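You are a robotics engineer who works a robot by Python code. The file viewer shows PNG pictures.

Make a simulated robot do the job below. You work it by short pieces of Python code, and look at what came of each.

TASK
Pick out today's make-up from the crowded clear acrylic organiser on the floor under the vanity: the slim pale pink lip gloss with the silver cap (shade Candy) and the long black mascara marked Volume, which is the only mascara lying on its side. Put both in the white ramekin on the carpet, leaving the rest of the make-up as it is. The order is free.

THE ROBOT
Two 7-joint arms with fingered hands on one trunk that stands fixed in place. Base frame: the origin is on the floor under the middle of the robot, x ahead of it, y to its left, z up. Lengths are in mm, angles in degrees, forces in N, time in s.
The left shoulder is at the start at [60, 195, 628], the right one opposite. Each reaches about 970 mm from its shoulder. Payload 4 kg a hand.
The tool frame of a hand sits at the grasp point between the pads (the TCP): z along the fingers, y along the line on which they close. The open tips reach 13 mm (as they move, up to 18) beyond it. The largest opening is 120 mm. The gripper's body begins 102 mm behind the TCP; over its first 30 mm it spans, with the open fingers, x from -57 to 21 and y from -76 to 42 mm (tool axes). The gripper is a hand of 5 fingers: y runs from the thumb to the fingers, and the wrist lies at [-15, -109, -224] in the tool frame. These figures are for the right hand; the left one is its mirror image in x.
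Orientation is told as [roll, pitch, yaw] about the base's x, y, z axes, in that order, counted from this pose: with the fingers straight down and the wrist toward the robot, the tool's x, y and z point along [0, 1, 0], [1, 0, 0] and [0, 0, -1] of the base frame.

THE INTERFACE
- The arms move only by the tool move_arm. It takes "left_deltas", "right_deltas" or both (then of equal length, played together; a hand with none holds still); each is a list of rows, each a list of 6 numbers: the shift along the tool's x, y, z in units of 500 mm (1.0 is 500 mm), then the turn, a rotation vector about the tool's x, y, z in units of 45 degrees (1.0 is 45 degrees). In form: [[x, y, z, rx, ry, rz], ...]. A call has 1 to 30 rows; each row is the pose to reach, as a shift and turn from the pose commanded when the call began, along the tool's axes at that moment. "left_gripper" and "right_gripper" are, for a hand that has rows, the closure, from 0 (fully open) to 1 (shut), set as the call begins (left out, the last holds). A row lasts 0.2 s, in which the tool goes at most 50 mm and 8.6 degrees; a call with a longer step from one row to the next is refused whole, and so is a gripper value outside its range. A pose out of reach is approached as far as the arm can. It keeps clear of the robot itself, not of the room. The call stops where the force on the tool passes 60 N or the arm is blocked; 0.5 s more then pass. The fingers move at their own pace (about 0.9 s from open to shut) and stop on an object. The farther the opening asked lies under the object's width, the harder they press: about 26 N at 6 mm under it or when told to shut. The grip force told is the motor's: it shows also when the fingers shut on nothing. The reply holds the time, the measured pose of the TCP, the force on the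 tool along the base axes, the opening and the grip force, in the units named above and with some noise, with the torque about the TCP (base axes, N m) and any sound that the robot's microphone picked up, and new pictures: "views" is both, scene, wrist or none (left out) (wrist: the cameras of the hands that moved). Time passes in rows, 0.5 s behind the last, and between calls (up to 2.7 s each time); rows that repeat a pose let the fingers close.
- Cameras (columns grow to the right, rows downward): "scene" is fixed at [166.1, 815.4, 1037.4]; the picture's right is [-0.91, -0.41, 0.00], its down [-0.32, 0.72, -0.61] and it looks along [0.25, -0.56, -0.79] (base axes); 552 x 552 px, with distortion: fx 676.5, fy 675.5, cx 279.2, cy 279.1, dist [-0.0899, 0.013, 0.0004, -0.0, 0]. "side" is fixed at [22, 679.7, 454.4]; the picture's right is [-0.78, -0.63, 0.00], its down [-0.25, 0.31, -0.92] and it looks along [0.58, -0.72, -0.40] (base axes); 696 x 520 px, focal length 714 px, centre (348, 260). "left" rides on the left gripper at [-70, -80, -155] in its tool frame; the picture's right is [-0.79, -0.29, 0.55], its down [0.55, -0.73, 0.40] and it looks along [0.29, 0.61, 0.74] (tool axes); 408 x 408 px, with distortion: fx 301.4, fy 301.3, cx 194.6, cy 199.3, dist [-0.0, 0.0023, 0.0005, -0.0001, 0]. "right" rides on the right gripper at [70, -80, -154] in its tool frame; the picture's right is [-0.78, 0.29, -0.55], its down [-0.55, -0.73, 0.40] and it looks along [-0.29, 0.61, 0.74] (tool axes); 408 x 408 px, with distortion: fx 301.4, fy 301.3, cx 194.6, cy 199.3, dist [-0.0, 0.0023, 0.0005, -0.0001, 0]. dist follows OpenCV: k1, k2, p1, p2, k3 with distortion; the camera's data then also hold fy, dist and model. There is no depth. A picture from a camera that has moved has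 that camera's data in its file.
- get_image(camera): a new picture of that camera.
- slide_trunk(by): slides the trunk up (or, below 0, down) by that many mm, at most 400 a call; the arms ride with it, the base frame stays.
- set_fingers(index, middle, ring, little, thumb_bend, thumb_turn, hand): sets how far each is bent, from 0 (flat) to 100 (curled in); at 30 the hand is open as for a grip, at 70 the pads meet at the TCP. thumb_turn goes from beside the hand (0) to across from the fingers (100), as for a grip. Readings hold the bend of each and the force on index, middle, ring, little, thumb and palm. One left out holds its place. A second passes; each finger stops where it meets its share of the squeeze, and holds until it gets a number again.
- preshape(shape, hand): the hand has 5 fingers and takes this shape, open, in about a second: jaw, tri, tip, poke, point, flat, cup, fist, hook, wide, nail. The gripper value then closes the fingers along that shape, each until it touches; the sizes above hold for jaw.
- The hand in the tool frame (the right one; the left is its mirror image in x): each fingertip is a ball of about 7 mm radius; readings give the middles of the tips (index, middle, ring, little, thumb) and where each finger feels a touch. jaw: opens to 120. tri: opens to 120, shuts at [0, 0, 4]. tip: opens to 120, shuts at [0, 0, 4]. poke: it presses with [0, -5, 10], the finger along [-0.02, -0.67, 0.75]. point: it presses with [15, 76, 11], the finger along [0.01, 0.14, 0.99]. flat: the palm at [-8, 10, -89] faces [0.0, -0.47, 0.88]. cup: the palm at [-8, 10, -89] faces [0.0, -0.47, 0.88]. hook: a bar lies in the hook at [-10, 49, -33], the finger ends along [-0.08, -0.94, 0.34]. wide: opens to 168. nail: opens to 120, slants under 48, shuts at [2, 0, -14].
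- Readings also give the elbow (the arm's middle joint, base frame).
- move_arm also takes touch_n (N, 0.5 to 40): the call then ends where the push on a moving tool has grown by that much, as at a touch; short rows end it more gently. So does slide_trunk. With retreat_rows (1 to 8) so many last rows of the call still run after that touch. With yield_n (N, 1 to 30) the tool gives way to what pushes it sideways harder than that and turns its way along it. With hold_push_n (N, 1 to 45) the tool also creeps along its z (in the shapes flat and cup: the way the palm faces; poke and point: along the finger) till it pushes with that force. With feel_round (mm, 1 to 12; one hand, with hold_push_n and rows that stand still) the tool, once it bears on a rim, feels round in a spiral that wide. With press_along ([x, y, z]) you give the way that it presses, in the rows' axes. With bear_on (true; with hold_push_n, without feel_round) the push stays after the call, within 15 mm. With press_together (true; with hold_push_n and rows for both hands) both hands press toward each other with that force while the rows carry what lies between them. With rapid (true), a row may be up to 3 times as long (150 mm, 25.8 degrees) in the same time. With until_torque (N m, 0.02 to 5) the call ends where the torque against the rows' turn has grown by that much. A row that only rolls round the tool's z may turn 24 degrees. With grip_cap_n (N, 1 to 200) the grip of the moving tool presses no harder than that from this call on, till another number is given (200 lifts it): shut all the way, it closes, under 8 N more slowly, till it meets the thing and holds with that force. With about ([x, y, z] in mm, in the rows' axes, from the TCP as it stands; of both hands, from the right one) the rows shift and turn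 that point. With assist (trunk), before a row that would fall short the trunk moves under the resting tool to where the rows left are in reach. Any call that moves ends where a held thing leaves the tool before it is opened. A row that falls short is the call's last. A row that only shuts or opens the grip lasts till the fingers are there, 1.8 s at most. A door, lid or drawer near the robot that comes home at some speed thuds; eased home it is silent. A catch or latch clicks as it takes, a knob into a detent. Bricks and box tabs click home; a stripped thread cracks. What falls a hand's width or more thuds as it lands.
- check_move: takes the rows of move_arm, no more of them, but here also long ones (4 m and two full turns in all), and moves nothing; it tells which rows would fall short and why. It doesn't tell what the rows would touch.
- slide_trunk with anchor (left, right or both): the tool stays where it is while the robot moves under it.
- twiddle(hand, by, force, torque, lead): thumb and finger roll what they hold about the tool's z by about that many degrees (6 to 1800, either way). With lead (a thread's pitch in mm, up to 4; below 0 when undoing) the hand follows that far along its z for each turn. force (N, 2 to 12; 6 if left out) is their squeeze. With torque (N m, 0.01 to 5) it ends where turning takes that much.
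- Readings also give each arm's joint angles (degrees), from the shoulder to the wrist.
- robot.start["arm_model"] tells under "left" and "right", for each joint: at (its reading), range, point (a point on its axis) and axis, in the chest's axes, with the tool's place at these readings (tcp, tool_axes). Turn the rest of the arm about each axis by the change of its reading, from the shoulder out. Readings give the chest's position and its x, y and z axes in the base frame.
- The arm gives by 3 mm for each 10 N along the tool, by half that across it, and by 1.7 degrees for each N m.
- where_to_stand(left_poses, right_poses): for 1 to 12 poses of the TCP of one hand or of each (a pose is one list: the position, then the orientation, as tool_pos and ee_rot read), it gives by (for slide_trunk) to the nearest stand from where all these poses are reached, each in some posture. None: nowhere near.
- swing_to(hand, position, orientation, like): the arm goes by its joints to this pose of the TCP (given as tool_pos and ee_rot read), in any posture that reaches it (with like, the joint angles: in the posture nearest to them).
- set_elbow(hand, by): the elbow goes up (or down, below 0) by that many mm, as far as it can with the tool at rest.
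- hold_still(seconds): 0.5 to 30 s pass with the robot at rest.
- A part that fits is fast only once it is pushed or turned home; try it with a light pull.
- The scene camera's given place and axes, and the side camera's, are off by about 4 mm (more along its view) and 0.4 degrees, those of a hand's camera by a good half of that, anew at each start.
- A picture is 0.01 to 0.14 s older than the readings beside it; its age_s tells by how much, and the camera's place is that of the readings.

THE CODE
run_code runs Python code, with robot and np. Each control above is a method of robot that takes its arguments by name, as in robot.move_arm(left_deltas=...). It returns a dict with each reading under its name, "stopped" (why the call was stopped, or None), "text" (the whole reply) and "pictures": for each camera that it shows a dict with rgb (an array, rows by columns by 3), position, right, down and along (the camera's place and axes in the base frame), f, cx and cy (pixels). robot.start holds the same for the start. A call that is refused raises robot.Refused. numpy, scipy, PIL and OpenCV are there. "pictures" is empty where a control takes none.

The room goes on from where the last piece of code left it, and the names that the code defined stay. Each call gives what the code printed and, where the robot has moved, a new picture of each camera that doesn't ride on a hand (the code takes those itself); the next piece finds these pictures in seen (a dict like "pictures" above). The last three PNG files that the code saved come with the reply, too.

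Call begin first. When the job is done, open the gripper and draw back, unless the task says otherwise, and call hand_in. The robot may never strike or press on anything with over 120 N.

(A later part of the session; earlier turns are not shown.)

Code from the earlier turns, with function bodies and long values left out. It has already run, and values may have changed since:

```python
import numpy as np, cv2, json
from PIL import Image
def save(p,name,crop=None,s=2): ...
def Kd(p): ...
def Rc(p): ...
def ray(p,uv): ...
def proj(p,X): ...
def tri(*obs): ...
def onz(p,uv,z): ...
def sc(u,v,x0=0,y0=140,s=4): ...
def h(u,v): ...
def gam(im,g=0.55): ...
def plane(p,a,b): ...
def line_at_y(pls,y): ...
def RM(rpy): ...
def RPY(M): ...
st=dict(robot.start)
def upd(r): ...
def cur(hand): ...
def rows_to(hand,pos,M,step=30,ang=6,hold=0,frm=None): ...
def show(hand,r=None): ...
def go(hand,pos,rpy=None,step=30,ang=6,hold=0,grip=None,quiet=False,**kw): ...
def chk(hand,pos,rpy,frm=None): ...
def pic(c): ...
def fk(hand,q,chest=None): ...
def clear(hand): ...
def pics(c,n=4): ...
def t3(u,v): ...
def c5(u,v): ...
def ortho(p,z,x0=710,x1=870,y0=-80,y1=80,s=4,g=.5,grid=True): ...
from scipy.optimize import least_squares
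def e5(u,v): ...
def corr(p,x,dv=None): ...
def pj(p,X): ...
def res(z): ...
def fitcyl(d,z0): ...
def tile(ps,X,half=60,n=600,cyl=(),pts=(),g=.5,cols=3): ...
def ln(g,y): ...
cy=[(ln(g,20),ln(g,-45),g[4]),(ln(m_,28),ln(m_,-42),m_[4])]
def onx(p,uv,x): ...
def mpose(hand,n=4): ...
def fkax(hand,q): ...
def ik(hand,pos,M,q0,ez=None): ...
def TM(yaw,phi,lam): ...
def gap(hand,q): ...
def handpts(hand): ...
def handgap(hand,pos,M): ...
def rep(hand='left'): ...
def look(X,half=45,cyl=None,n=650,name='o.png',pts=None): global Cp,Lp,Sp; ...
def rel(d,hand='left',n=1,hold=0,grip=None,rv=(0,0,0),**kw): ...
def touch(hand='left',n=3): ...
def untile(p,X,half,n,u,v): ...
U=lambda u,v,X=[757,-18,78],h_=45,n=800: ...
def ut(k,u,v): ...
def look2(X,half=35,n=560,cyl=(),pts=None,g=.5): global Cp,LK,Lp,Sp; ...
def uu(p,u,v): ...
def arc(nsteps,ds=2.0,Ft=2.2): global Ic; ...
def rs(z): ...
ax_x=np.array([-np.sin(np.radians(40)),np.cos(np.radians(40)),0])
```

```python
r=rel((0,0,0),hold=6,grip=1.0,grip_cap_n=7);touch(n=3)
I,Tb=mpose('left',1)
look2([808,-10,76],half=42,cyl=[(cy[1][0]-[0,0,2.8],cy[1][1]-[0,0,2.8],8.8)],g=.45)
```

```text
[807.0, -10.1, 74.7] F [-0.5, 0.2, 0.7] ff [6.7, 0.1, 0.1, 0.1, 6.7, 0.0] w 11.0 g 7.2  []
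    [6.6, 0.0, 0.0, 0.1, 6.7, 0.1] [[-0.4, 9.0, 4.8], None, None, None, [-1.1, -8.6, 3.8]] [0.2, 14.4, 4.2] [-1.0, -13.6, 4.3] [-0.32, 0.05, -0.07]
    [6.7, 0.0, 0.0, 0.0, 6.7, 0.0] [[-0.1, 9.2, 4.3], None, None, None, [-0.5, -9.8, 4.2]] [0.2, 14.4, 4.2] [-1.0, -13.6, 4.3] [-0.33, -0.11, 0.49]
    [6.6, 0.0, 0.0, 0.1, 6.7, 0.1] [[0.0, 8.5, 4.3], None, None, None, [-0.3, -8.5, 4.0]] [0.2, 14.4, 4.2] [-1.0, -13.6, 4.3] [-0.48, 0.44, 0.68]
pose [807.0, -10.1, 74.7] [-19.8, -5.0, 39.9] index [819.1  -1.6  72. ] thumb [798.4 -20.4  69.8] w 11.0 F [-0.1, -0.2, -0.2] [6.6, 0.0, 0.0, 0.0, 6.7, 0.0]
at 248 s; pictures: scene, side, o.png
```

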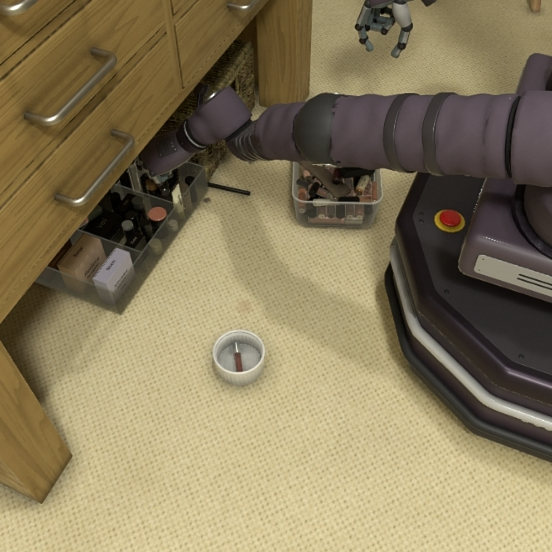

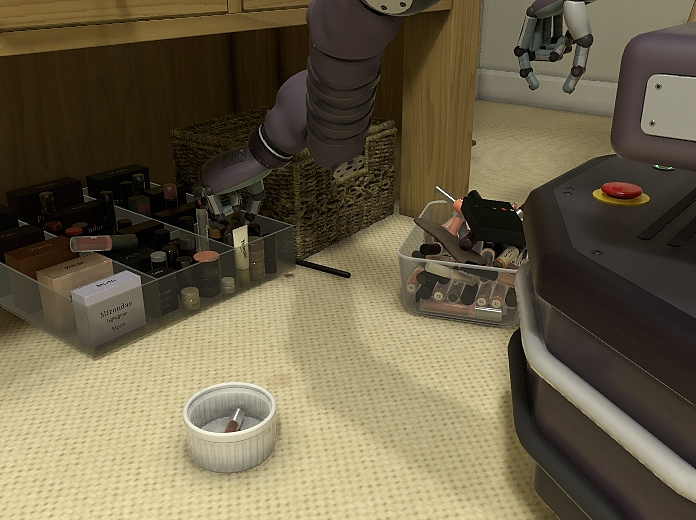

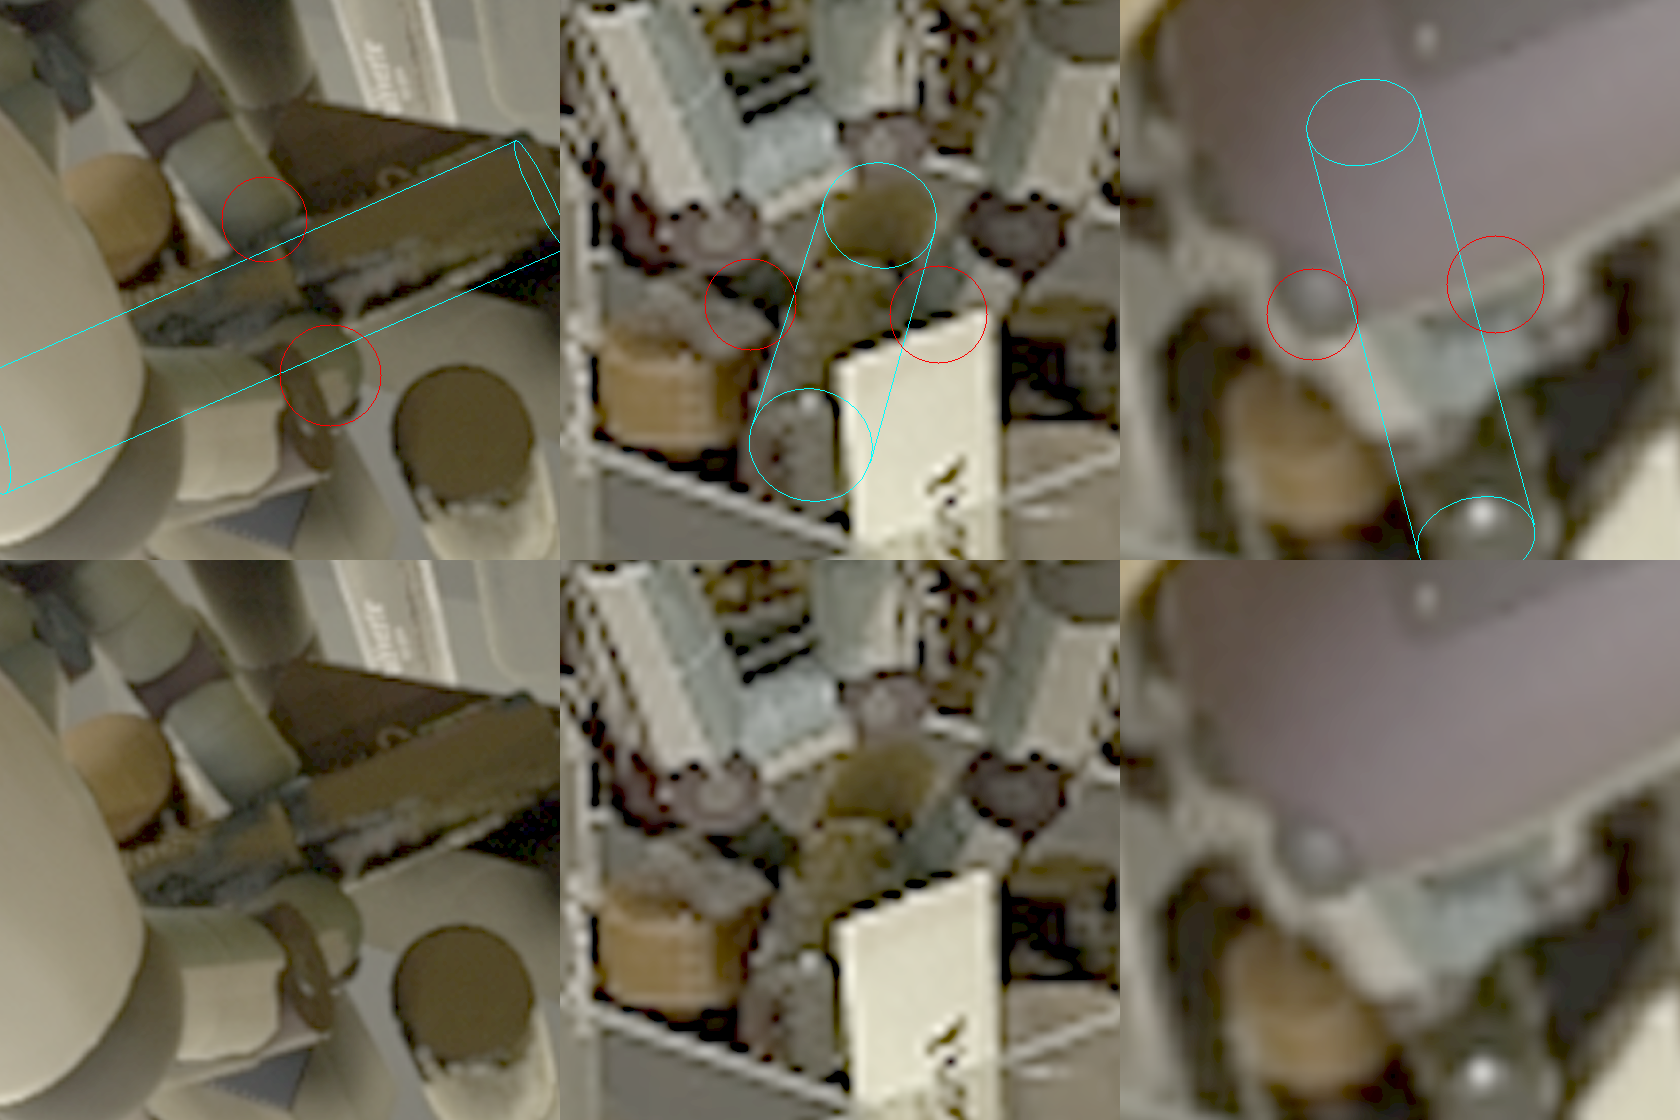

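```python
p0,M=cur('left');ctr=np.array([808.7,-11,70.9]);md=np.array([-0.645,0.764,0])
nearT=M.T@(ctr+md*52-p0);farT=M.T@(ctr-md*41-p0);print(nearT,farT)
path=[([805,-10,86],TM(40,9,20)),([799,-11,104],TM(40,14,20)),([788,-14,124],TM(38,19,20)),([745,-15,134],TM(36,16,19)),([680,-10,140],TM(33,12,15))]
qq=np.array(st['left_joint angles'])
for pos,M in path:
    pos=np.array(pos,float);qq,er=ik('left',pos,M,qq,480);print(pos,qq.round(),round(er,1),gap('left',qq),handgap('left',pos,M),(pos+M@nearT).round(),(pos+M@farT).round())
go('left',*path[0],step=2.5,ang=1.2,hold=1);rep();touch(n=2)
I,Tb=mpose('left',1);p0,M=cur('left')
look2([805,-10,80],half=60,cyl=[(p0+M@nearT,p0+M@farT,9)],g=.45)
```

```text
[ 48.53926171   0.14665076 -13.4073767 ] [-38.93640073   0.58709076  18.12675435]
[805. -10.  86.] [   1.  102.   17.   51. -134.   47.  148.] 0.0 (43, 113, 59) (37, 22) [773.  29.  82.] [833. -42.  82.]
[799. -11. 104.] [   4.  101.   22.   56. -143.   55.  149.] 0.0 (44, 106, 68) (34, 35) [768.  28. 100.] [828. -43. 101.]
[788. -14. 124.] [   8.  100.   27.   63. -153.   62.  149.] 0.0 (50, 100, 86) (33, 50) [758.  26. 120.] [816. -47. 121.]
[745. -15. 134.] [  15.   98.   34.   77. -158.   69.  145.] 0.0 (61, 95, 127) (46, 57) [716.  26. 131.] [772. -49. 130.]
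[680. -10. 140.] [  22.   96.   38.   92. -159.   77.  139.] 0.0 (87, 114, 180) (88, 70) [653.  32. 140.] [705. -44. 133.]
t 249.5 stop None tool_pos=[803.1, -9.5, 86.2] ee_rot=[-20.0, -8.8, 40.2] force=[-0.7, 0.2, -0.4] grip_width=10.9 grasp_force=7.1 elbow=[392.4, 163.3, 463.2] finger forces=[6.4, 0.0, 0.2, 0.0, 6.4, 0.0] chest [1.4, -0.6, 579.4]
  > left joints allow a turn about the tool's z of: [30.0, -20.0]
q [4.5, 104.2, 24.4, 50.1, -139.3, 49.3, 143.9] gap (43, 113, 58) hand (38, 21)
    [6.4, 0.1, 0.0, 0.0, 6.6, 0.0] [[-0.3, 9.5, 6.7], None, None, None, [0.2, -9.4, 4.1]] [0.2, 14.4, 4.2] [-1.0, -13.6, 4.3] [-0.14, 0.23, 0.15]
    [6.4, 0.0, 0.0, 0.0, 6.5, 0.0] [[0.4, 9.1, 5.4], None, None, None, [-0.6, -8.6, 3.8]] [0.2, 14.4, 4.2] [-1.0, -13.6, 4.3] [-0.5, 0.26, 0.33]
pose [803.1, -9.6, 86.1] [-20.2, -8.9, 40.1] index [815.3  -1.   84.4] thumb [794.8 -19.7  80.4] w 10.9 F [0.3, 0.4, -1.3] [6.4, 0.0, 0.0, 0.0, 6.6, 0.0]
at 251 s; pictures: scene, side, o.png
```

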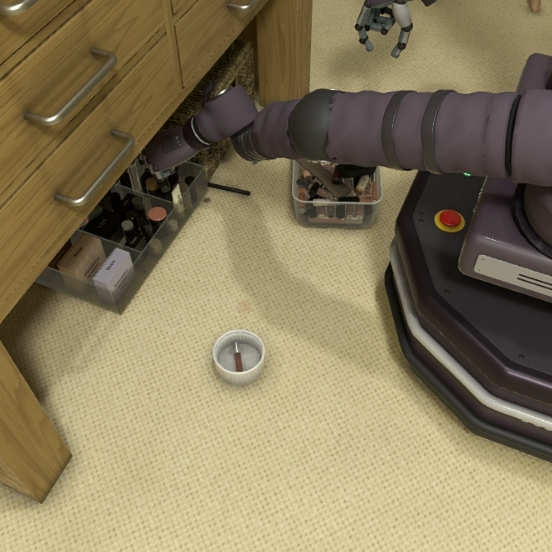

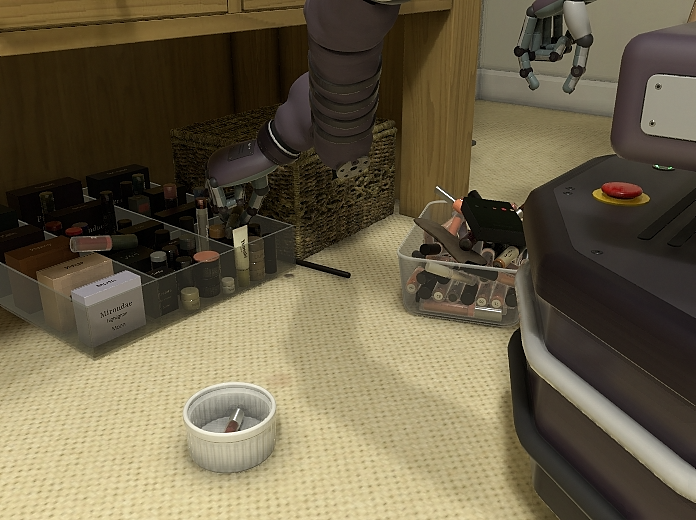

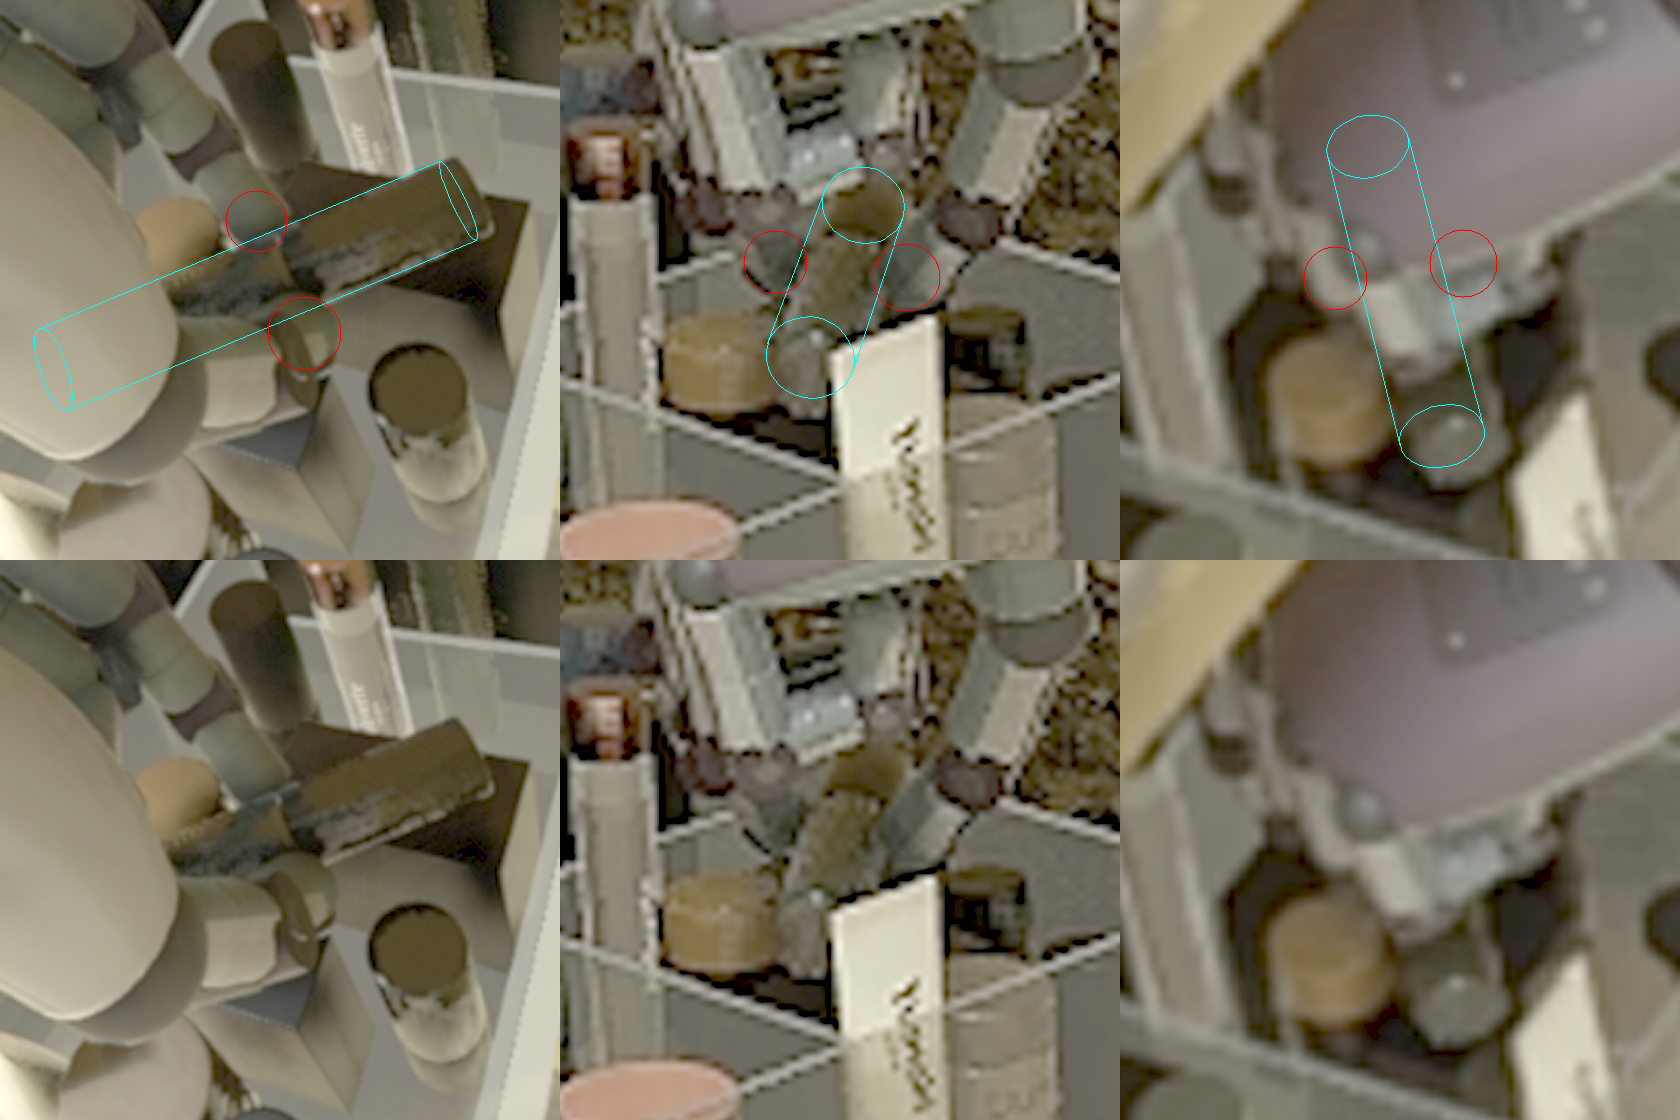

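```python
for pos,M in path[1:3]:
    go('left',pos,M,step=4,ang=1.5);rep()
touch(n=1)
I,Tb=mpose('left',1);p0,M=cur('left')
look2([785,-10,110],half=70,cyl=[(p0+M@nearT,p0+M@farT,9)],g=.45)
```

```text
t 252.3 stop None tool_pos=[801.3, -12.4, 104.8] ee_rot=[-19.9, -13.9, 40.0] force=[-0.1, -0.3, 0.0] grip_width=10.9 grasp_force=6.8 elbow=[398.6, 167.7, 479.6] finger forces=[6.4, 0.0, 0.0, 0.1, 6.5, 0.0] chest [1.4, -0.6, 579.5]
  > left joints allow a turn about the tool's z of: [30.0, -30.0]
q [4.0, 102.0, 23.0, 55.0, -143.7, 55.0, 148.0] gap (42, 105, 66) hand (32, 37)
t 254.0 stop None tool_pos=[787.4, -12.9, 123.7] ee_rot=[-20.1, -19.2, 38.0] force=[0.6, 0.9, -0.1] grip_width=10.9 grasp_force=6.6 elbow=[400.7, 182.3, 491.7] finger forces=[6.3, 0.0, 0.1, 0.0, 6.4, 0.1] chest [1.4, -0.8, 582.9]
  > left joints allow a turn about the tool's z of: [20.0, -50.0]
q [5.6, 99.2, 22.4, 63.2, -150.9, 61.3, 151.9] gap (51, 101, 87) hand (34, 49)
    [6.3, 0.0, 0.1, 0.1, 6.4, 0.1] [[0.0, 8.8, 6.6], None, None, None, [-0.1, -9.0, 4.6]] [0.2, 14.4, 4.2] [-1.0, -13.6, 4.3] [0.0, -0.33, -0.35]
pose [787.4, -12.9, 123.8] [-20.1, -19.2, 38.0] index [799.9  -4.7 124.7] thumb [779.2 -22.1 116.1] w 12.3 F [0.0, -0.9, -0.2] [6.1, 0.0, 0.0, 0.0, 6.4, 0.0]
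at 255 s; pictures: scene, side, o.png
```

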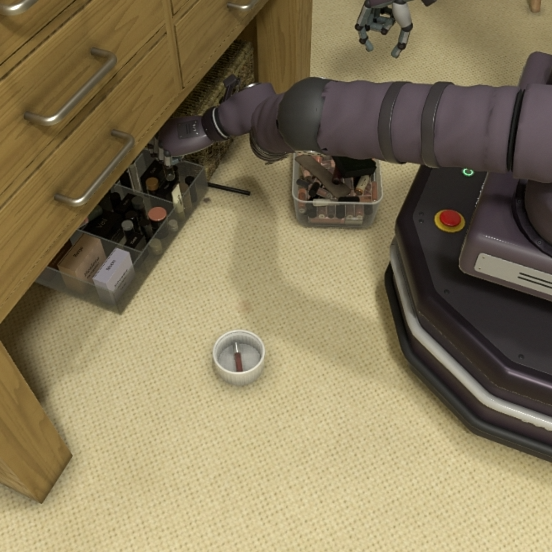

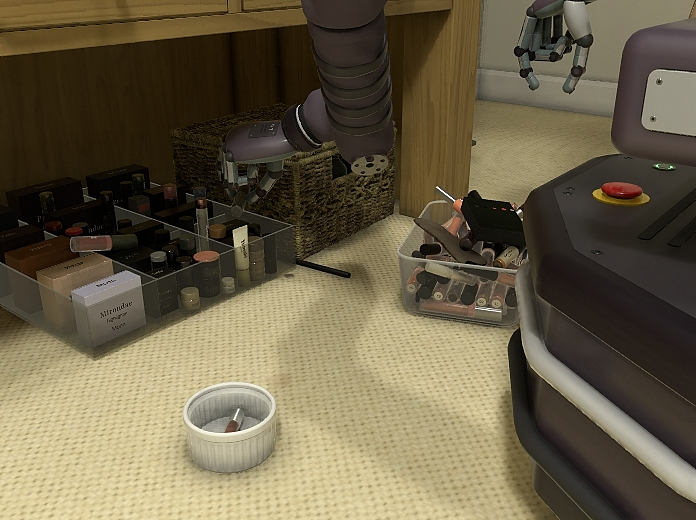

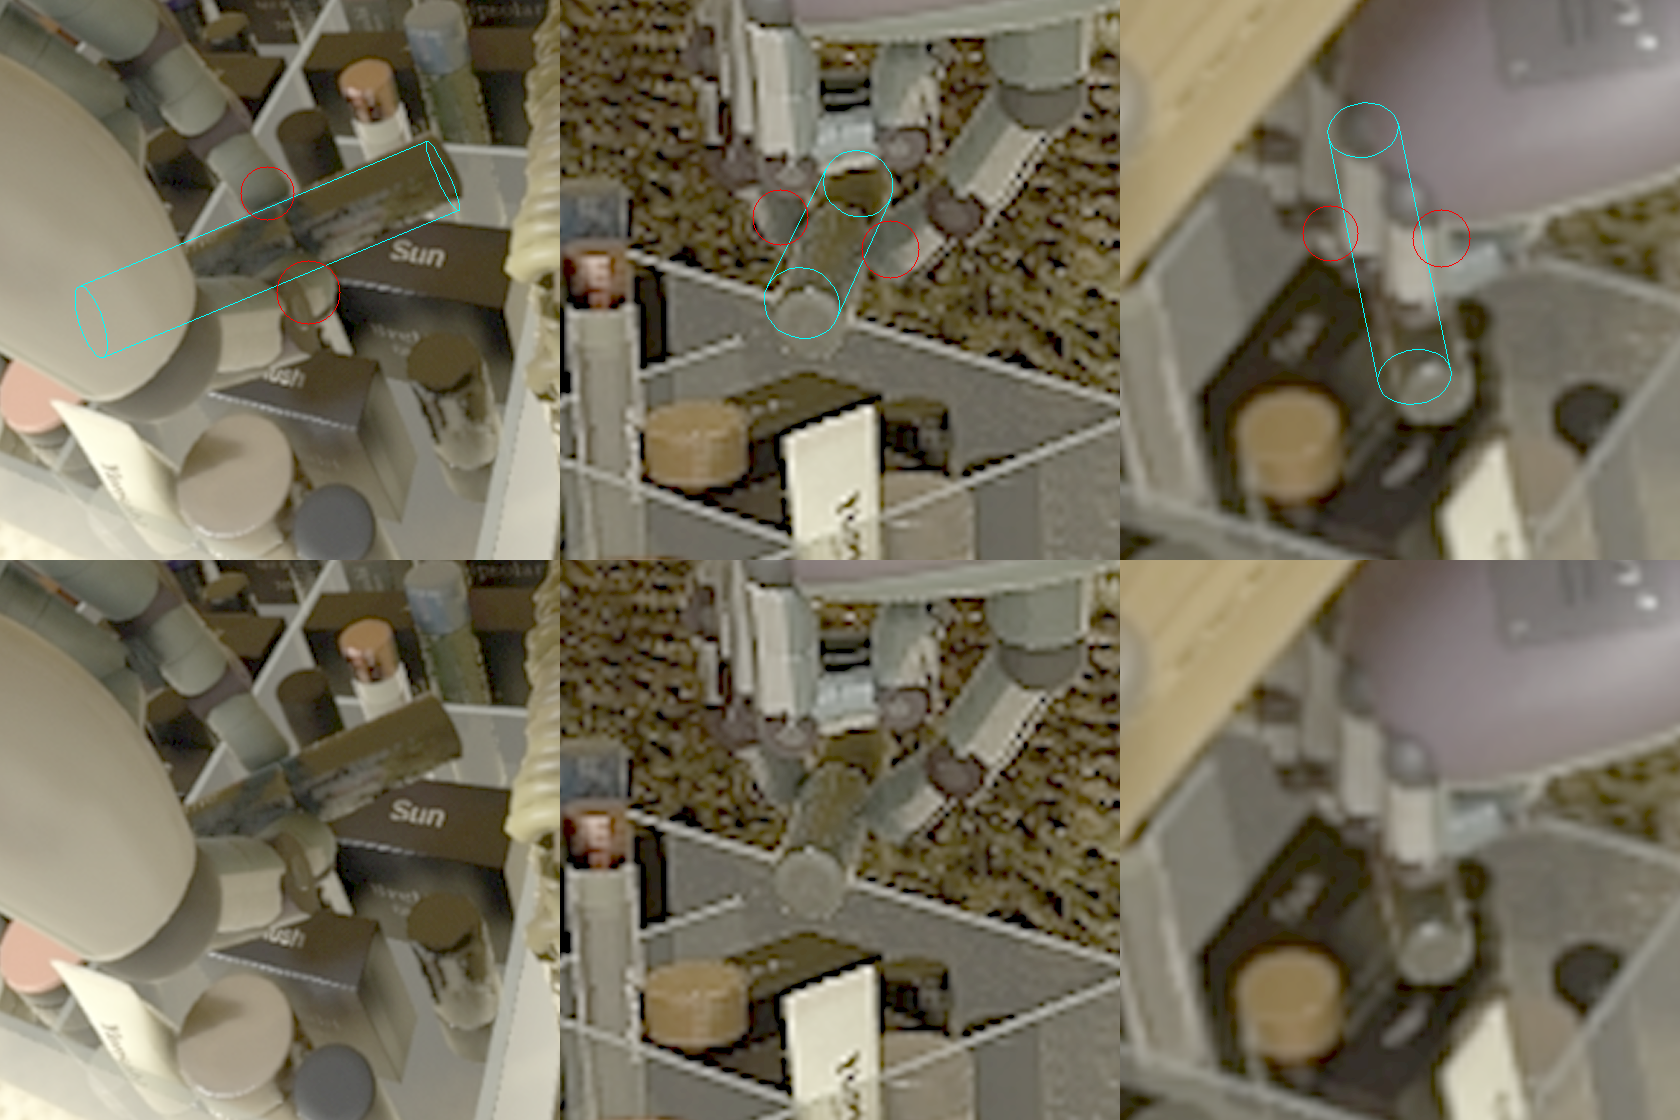

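```python
go('left',[765,-16,134],TM(37,19,20),step=5,ang=1.5);rep()
go('left',[680,-10,142],TM(33,12,15),step=10,ang=1.5);rep();touch(n=1)
qq=np.array(st['left_joint angles'])
for pos,M in(([600,100,150],TM(40,5,0)),([520,240,130],TM(60,0,-8)),([482,297,100],TM(75,0,-9)),([482,297,38],TM(75,0,-9)),([482,297,38],TM(80,-5,-9))):
    pos=np.array(pos,float);qq,er=ik('left',pos,M,qq,590);print(pos,qq.round(),round(er,1),gap('left',qq),fk('left',qq)[0][[3,5]].round().tolist())
Sp=pics('side',4);Cp=pics('scene',4)
Image.fromarray(np.hstack([ortho(Cp,13.5,430,540,245,355,6,.9),ortho(Cp,45,430,540,245,355,6,.9)])).save('o.png')
```

```text
t 256.4 stop None tool_pos=[764.1, -15.5, 133.8] ee_rot=[-19.8, -18.7, 37.0] force=[0.4, -0.4, 0.0] grip_width=10.9 grasp_force=7.6 elbow=[407.1, 195.9, 508.0] finger forces=[5.4, 0.1, 0.1, 0.0, 5.8, 0.0] chest [1.3, -0.8, 582.9]
  > left joints allow a turn about the tool's z of: [20.0, -70.0]
q [7.1, 95.5, 22.8, 72.0, -152.2, 64.7, 153.5] gap (56, 94, 111) hand (39, 57)
t 258.7 stop None tool_pos=[678.7, -10.2, 141.5] ee_rot=[-14.9, -11.9, 32.7] force=[0.2, 0.4, -1.1] grip_width=12.1 grasp_force=6.7 elbow=[410.1, 245.0, 546.0] finger forces=[6.0, 0.1, 0.0, 0.0, 6.2, 0.0] chest [1.3, -0.0, 581.6]
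  > left joints allow a turn about the tool's z of: [20.0, -80.0]
q [12.1, 87.4, 25.0, 93.2, -149.7, 70.2, 151.6] gap (86, 105, 181) hand (88, 71)
    [5.9, 0.1, 0.0, 0.0, 6.2, 0.0] [[0.1, 8.2, 6.2], None, None, None, [0.9, -8.8, 4.8]] [0.8, 12.7, 5.2] [-0.4, -14.0, 2.9] [-0.19, 0.02, -0.04]
[600. 100. 150.] [  19.   77.   27.  109. -133.   78.  145.] 0.0 (100, 125, 248) [[397.0, 304.0, 590.0], [492.0, 29.0, 366.0]]
[520. 240. 130.] [  35.   72.   28.  117. -124.   83.  148.] 0.0 (132, 143, 332) [[354.0, 392.0, 590.0], [480.0, 138.0, 357.0]]
[482. 297. 100.] [  37.   71.   24.  116. -118.   80.  158.] 0.0 (144, 138, 354) [[343.0, 408.0, 590.0], [473.0, 187.0, 326.0]]
[482. 297.  38.] [  23.   75.    6.  109. -114.   64.  166.] 0.0 (157, 137, 335) [[384.0, 337.0, 588.0], [473.0, 187.0, 264.0]]
[482. 297.  38.] [  26.   74.    9.  108. -110.   61.  163.] 0.0 (142, 135, 342) [[375.0, 356.0, 590.0], [486.0, 206.0, 273.0]]
at 259 s; pictures: scene, side, o.png
```

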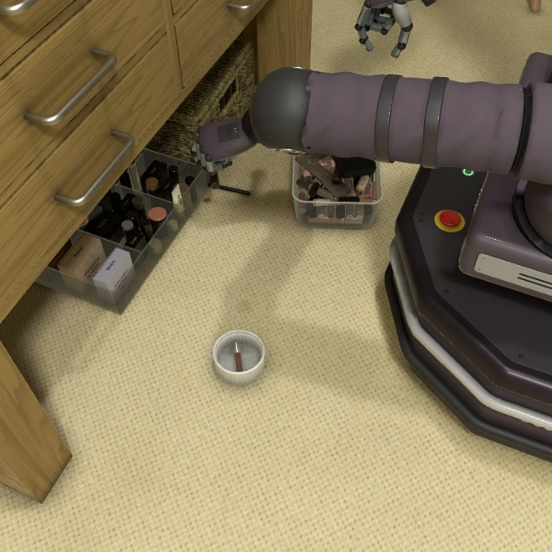

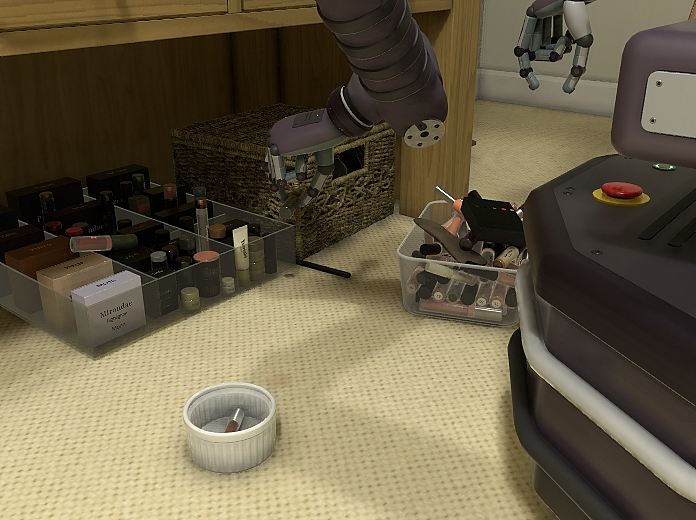

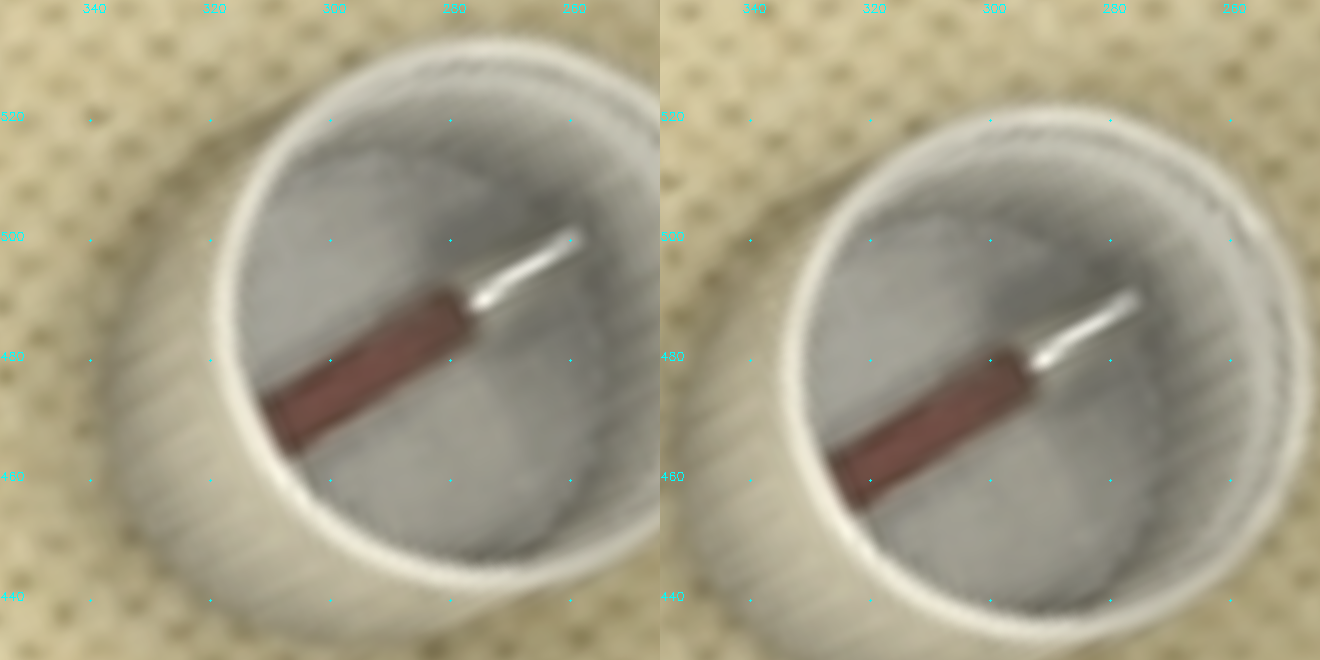

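```python
Mf=TM(80,-3,-9)
go('left',[600,100,150],TM(40,5,0),step=15,ang=2.5);rep()
go('left',[520,240,130],TM(60,0,-8),step=15,ang=2.5);rep()
chk('left',[482,297,38],Mf)
go('left',[482,297,100],Mf,step=10,ang=2.5,hold=1);rep();touch(n=1)
I,Tb=mpose('left',2);p0,M=cur('left')
look2([482,297,60],half=80,cyl=[(p0+M@nearT,p0+M@farT,9)],g=.7)
```

```text
t 261.7 stop None tool_pos=[600.5, 101.0, 149.0] ee_rot=[0.0, -5.0, 40.2] force=[-0.5, -0.1, -0.4] grip_width=12.1 grasp_force=6.8 elbow=[399.9, 301.8, 589.0] finger forces=[6.0, 0.1, 0.0, 0.0, 6.2, 0.0] chest [1.2, 0.1, 581.6]
  > left joints allow a turn about the tool's z of: [50.0, -60.0]
q [18.4, 77.2, 25.7, 109.2, -132.7, 77.8, 145.8] gap (101, 125, 247) hand (199, 146)
t 264.3 stop None tool_pos=[520.3, 239.4, 130.8] ee_rot=[8.1, -0.1, 59.7] force=[0.6, -0.2, -0.5] grip_width=12.0 grasp_force=7.0 elbow=[361.1, 380.5, 603.4] finger forces=[5.9, 0.0, 0.1, 0.0, 6.1, 0.0] chest [0.9, -0.2, 581.1]
  > left joints allow a turn about the tool's z of: [360.0, -40.0]
q [31.7, 70.4, 25.4, 117.7, -122.3, 80.2, 149.8] gap (132, 143, 332) hand (270, 249)
every row is in reach
left fingertips at the last pose, as now bent (base frame): [[484.0, 309.0, 31.0], [485.0, 296.0, 108.0], [469.0, 297.0, 118.0], [458.0, 299.0, 126.0], [480.0, 283.0, 35.0]]
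t 266.6 stop None tool_pos=[481.7, 297.6, 98.0] ee_rot=[9.0, 2.9, 80.3] force=[-0.2, 0.4, -0.3] grip_width=12.0 grasp_force=7.3 elbow=[337.7, 417.6, 584.1] finger forces=[5.8, 0.1, 0.1, 0.0, 6.1, 0.0] chest [1.5, -0.2, 583.3]
  > left joints allow a turn about the tool's z of: [360.0, -30.0]
q [39.7, 72.2, 26.3, 114.5, -115.1, 79.5, 157.8] gap (128, 124, 355) hand (325, 264)
    [5.9, 0.1, 0.0, 0.0, 6.1, 0.0] [[0.3, 7.7, 6.5], None, None, None, [0.7, -7.7, 4.1]] [0.8, 12.7, 5.2] [-0.4, -14.0, 2.9] [-0.4, 0.17, -0.31]
pose [481.7, 297.55, 98.1] [9.0, 2.9, 80.3] index [482.2 310.1  92.5] thumb [479.3 283.6  95.9] w 12.0 F [0.6, -0.5, -0.4] [5.8, 0.1, 0.0, 0.1, 6.1, 0.1]
at 268 s; pictures: scene, side, o.png
```

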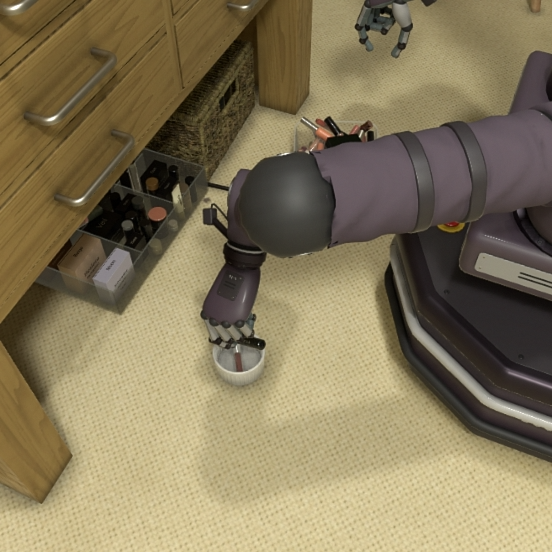

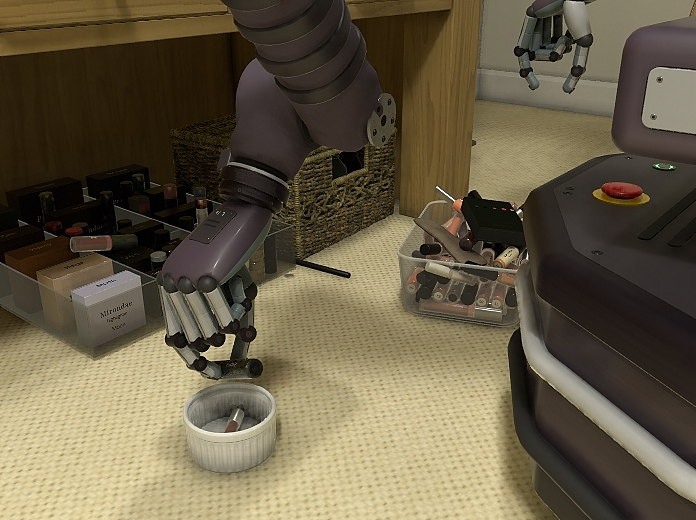

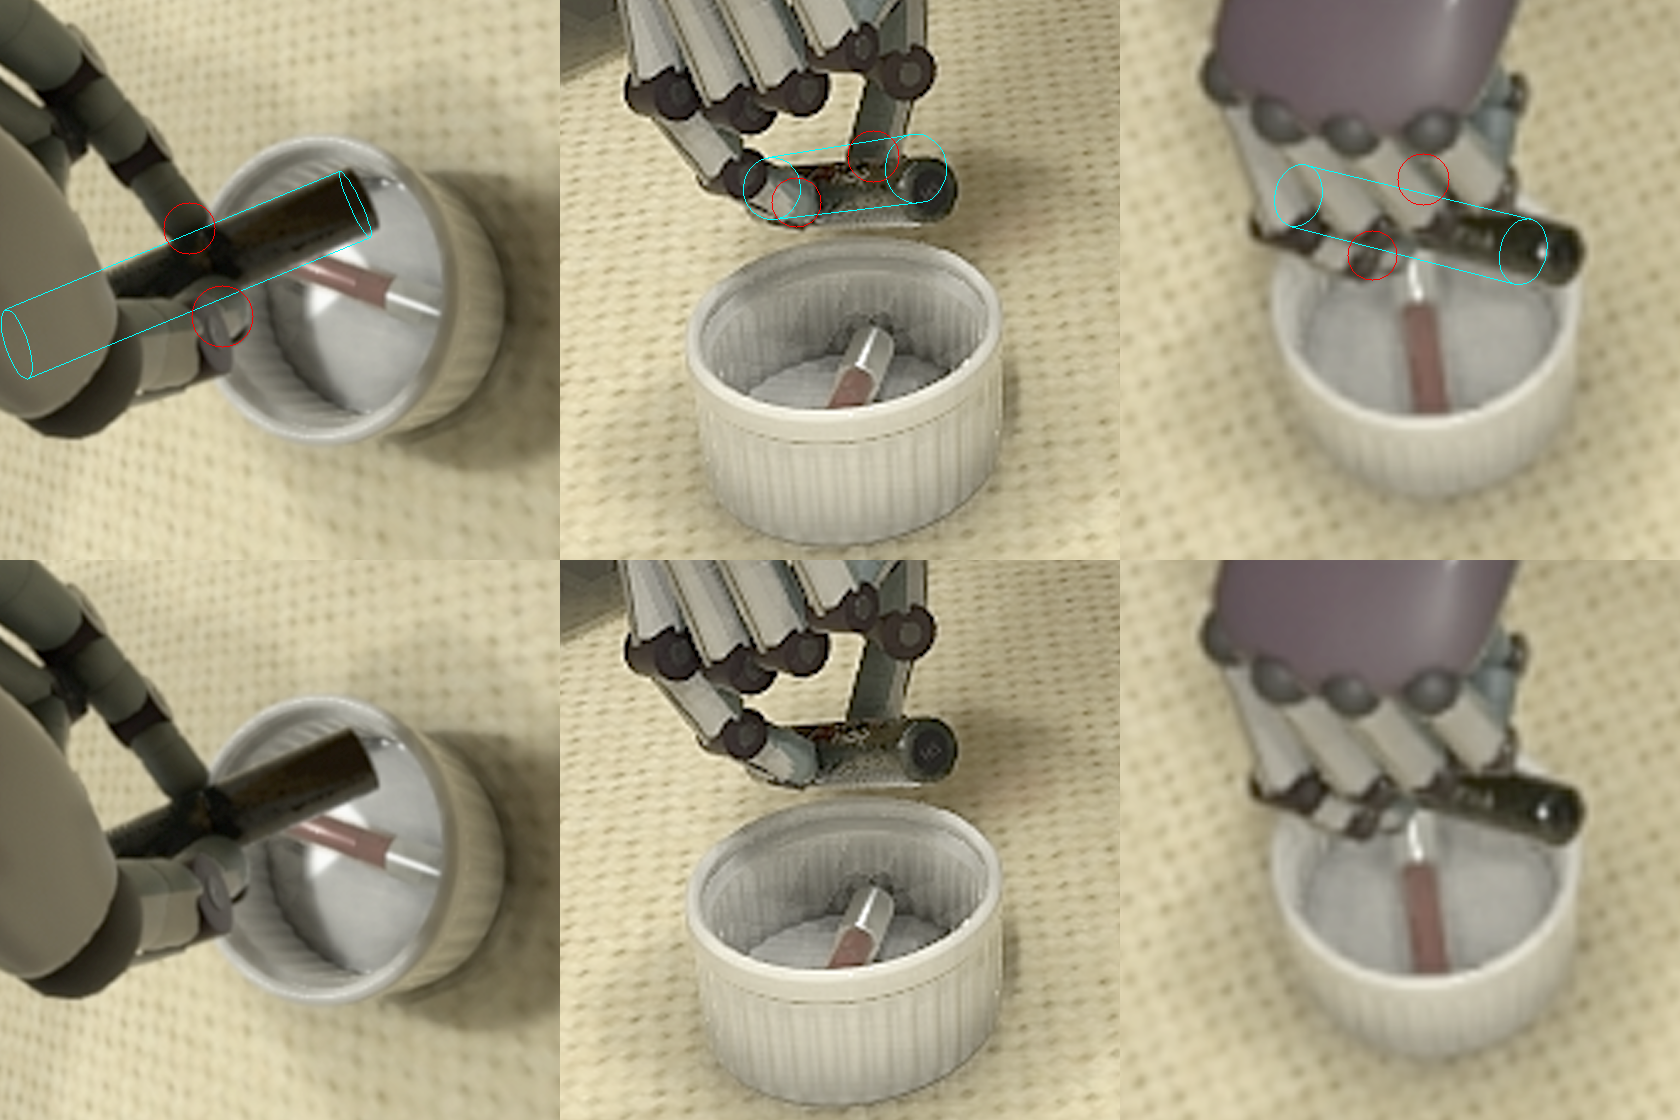

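```python
nr,e1=tri(uu(Sp,930,190),uu(Cp,1562-22,255));print('near',nr,e1,(p0+M@nearT).round(1))
fr,e2=tri(uu(Lp,364,199),uu(Sp,777,197));print('far',fr,e2,(p0+M@farT).round(1))
rimL=[(213,250),(250,172),(330,143),(405,175),(445,255),(445,345),(400,418),(325,437),(255,405),(218,340)]
rimS=[(694,345),(735,280),(870,242),(960,262),(995,315),(950,380),(820,416),(725,395)]
s=least_squares(rs,[480,295,45,42]);print(s.x.round(1),np.round(s.fun,1));RK=s.x
d_=nr-fr;print(np.linalg.norm(d_),np.degrees(np.arcsin(d_[2]/np.linalg.norm(d_))),np.degrees(np.arctan2(d_[1],d_[0])))
```

```text
near [434.4 302.7 111.8] [1.0, 1.0] [436.7 306.5 118.9]
far [517.6 290.5  70.7] [1.5, 1.5] [516.7 290.9  74.1]
[483.9 296.   43.4  42.3] [-1.6  2.1  1.1 -0.1 -2.3 -1.2  0.3 -0.5 -1.  -2.6 -0.5 -0.4  0.8  2.1
  1.8  1.   0.4  0.7]
93.59642087174065 26.047706041781378 171.6579061562165
at 268 s; pictures: none, as the robot has not moved
```

```python
farT=M.T@(fr-p0);nearT=M.T@(nr-p0)
Mf=TM(80,-3,-14);dirh=(Mf@(farT-nearT))[:2];dirh/=np.linalg.norm(dirh)
tgt=np.r_[np.array([483,296.5])+29.5*dirh,15.];pos=tgt-Mf@farT;print(pos,(pos+Mf@nearT).round())
go('left',pos+[0,0,45],Mf,step=6,ang=1.5)
go('left',pos+[0,0,7],Mf,step=5,hold=1,touch_n=2);touch(n=1)
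I,Tb=mpose('left',1);p0,M=cur('left')
look2([482,297,35],half=65,cyl=[(p0+M@nearT,p0+M@farT,9)],g=.7)
```

```text
[478.80864937 298.94317871  45.47754277] [433. 304.  63.]
t 269.2 stop None tool_pos=[478.8, 299.6, 91.0] ee_rot=[13.8, 3.2, 80.1] force=[0.6, -0.7, -0.3] grip_width=12.0 grasp_force=7.3 elbow=[343.6, 405.7, 578.2] finger forces=[5.9, 0.1, 0.1, 0.0, 6.1, 0.0] chest [1.6, -0.2, 583.3]
  > left joints allow a turn about the tool's z of: [360.0, -40.0]
t 271.3 stop None tool_pos=[478.5, 297.1, 51.9] ee_rot=[13.9, 3.2, 80.1] force=[-0.4, 0.4, -0.8] grip_width=12.0 grasp_force=6.9 elbow=[347.2, 399.1, 549.1] finger forces=[5.9, 0.1, 0.1, 0.1, 6.0, 0.1] chest [1.9, 0.2, 585.8]
  > left joints allow a turn about the tool's z of: [360.0, -40.0]
    [5.8, 0.0, 0.1, 0.0, 6.0, 0.0] [[-0.4, 8.1, 6.0], None, None, None, [0.2, -7.9, 5.0]] [0.8, 12.7, 5.2] [-0.4, -14.0, 2.9] [-0.32, 0.11, -0.08]
pose [478.5, 297.4, 51.8] [14.3, 2.8, 79.6] index [478.7 310.   46.3] thumb [475.6 283.6  49.6] w 12.0 F [0.1, 0.1, -1.1] [5.9, 0.0, 0.0, 0.0, 6.1, 0.0]
at 272 s; pictures: scene, side, o.png
```

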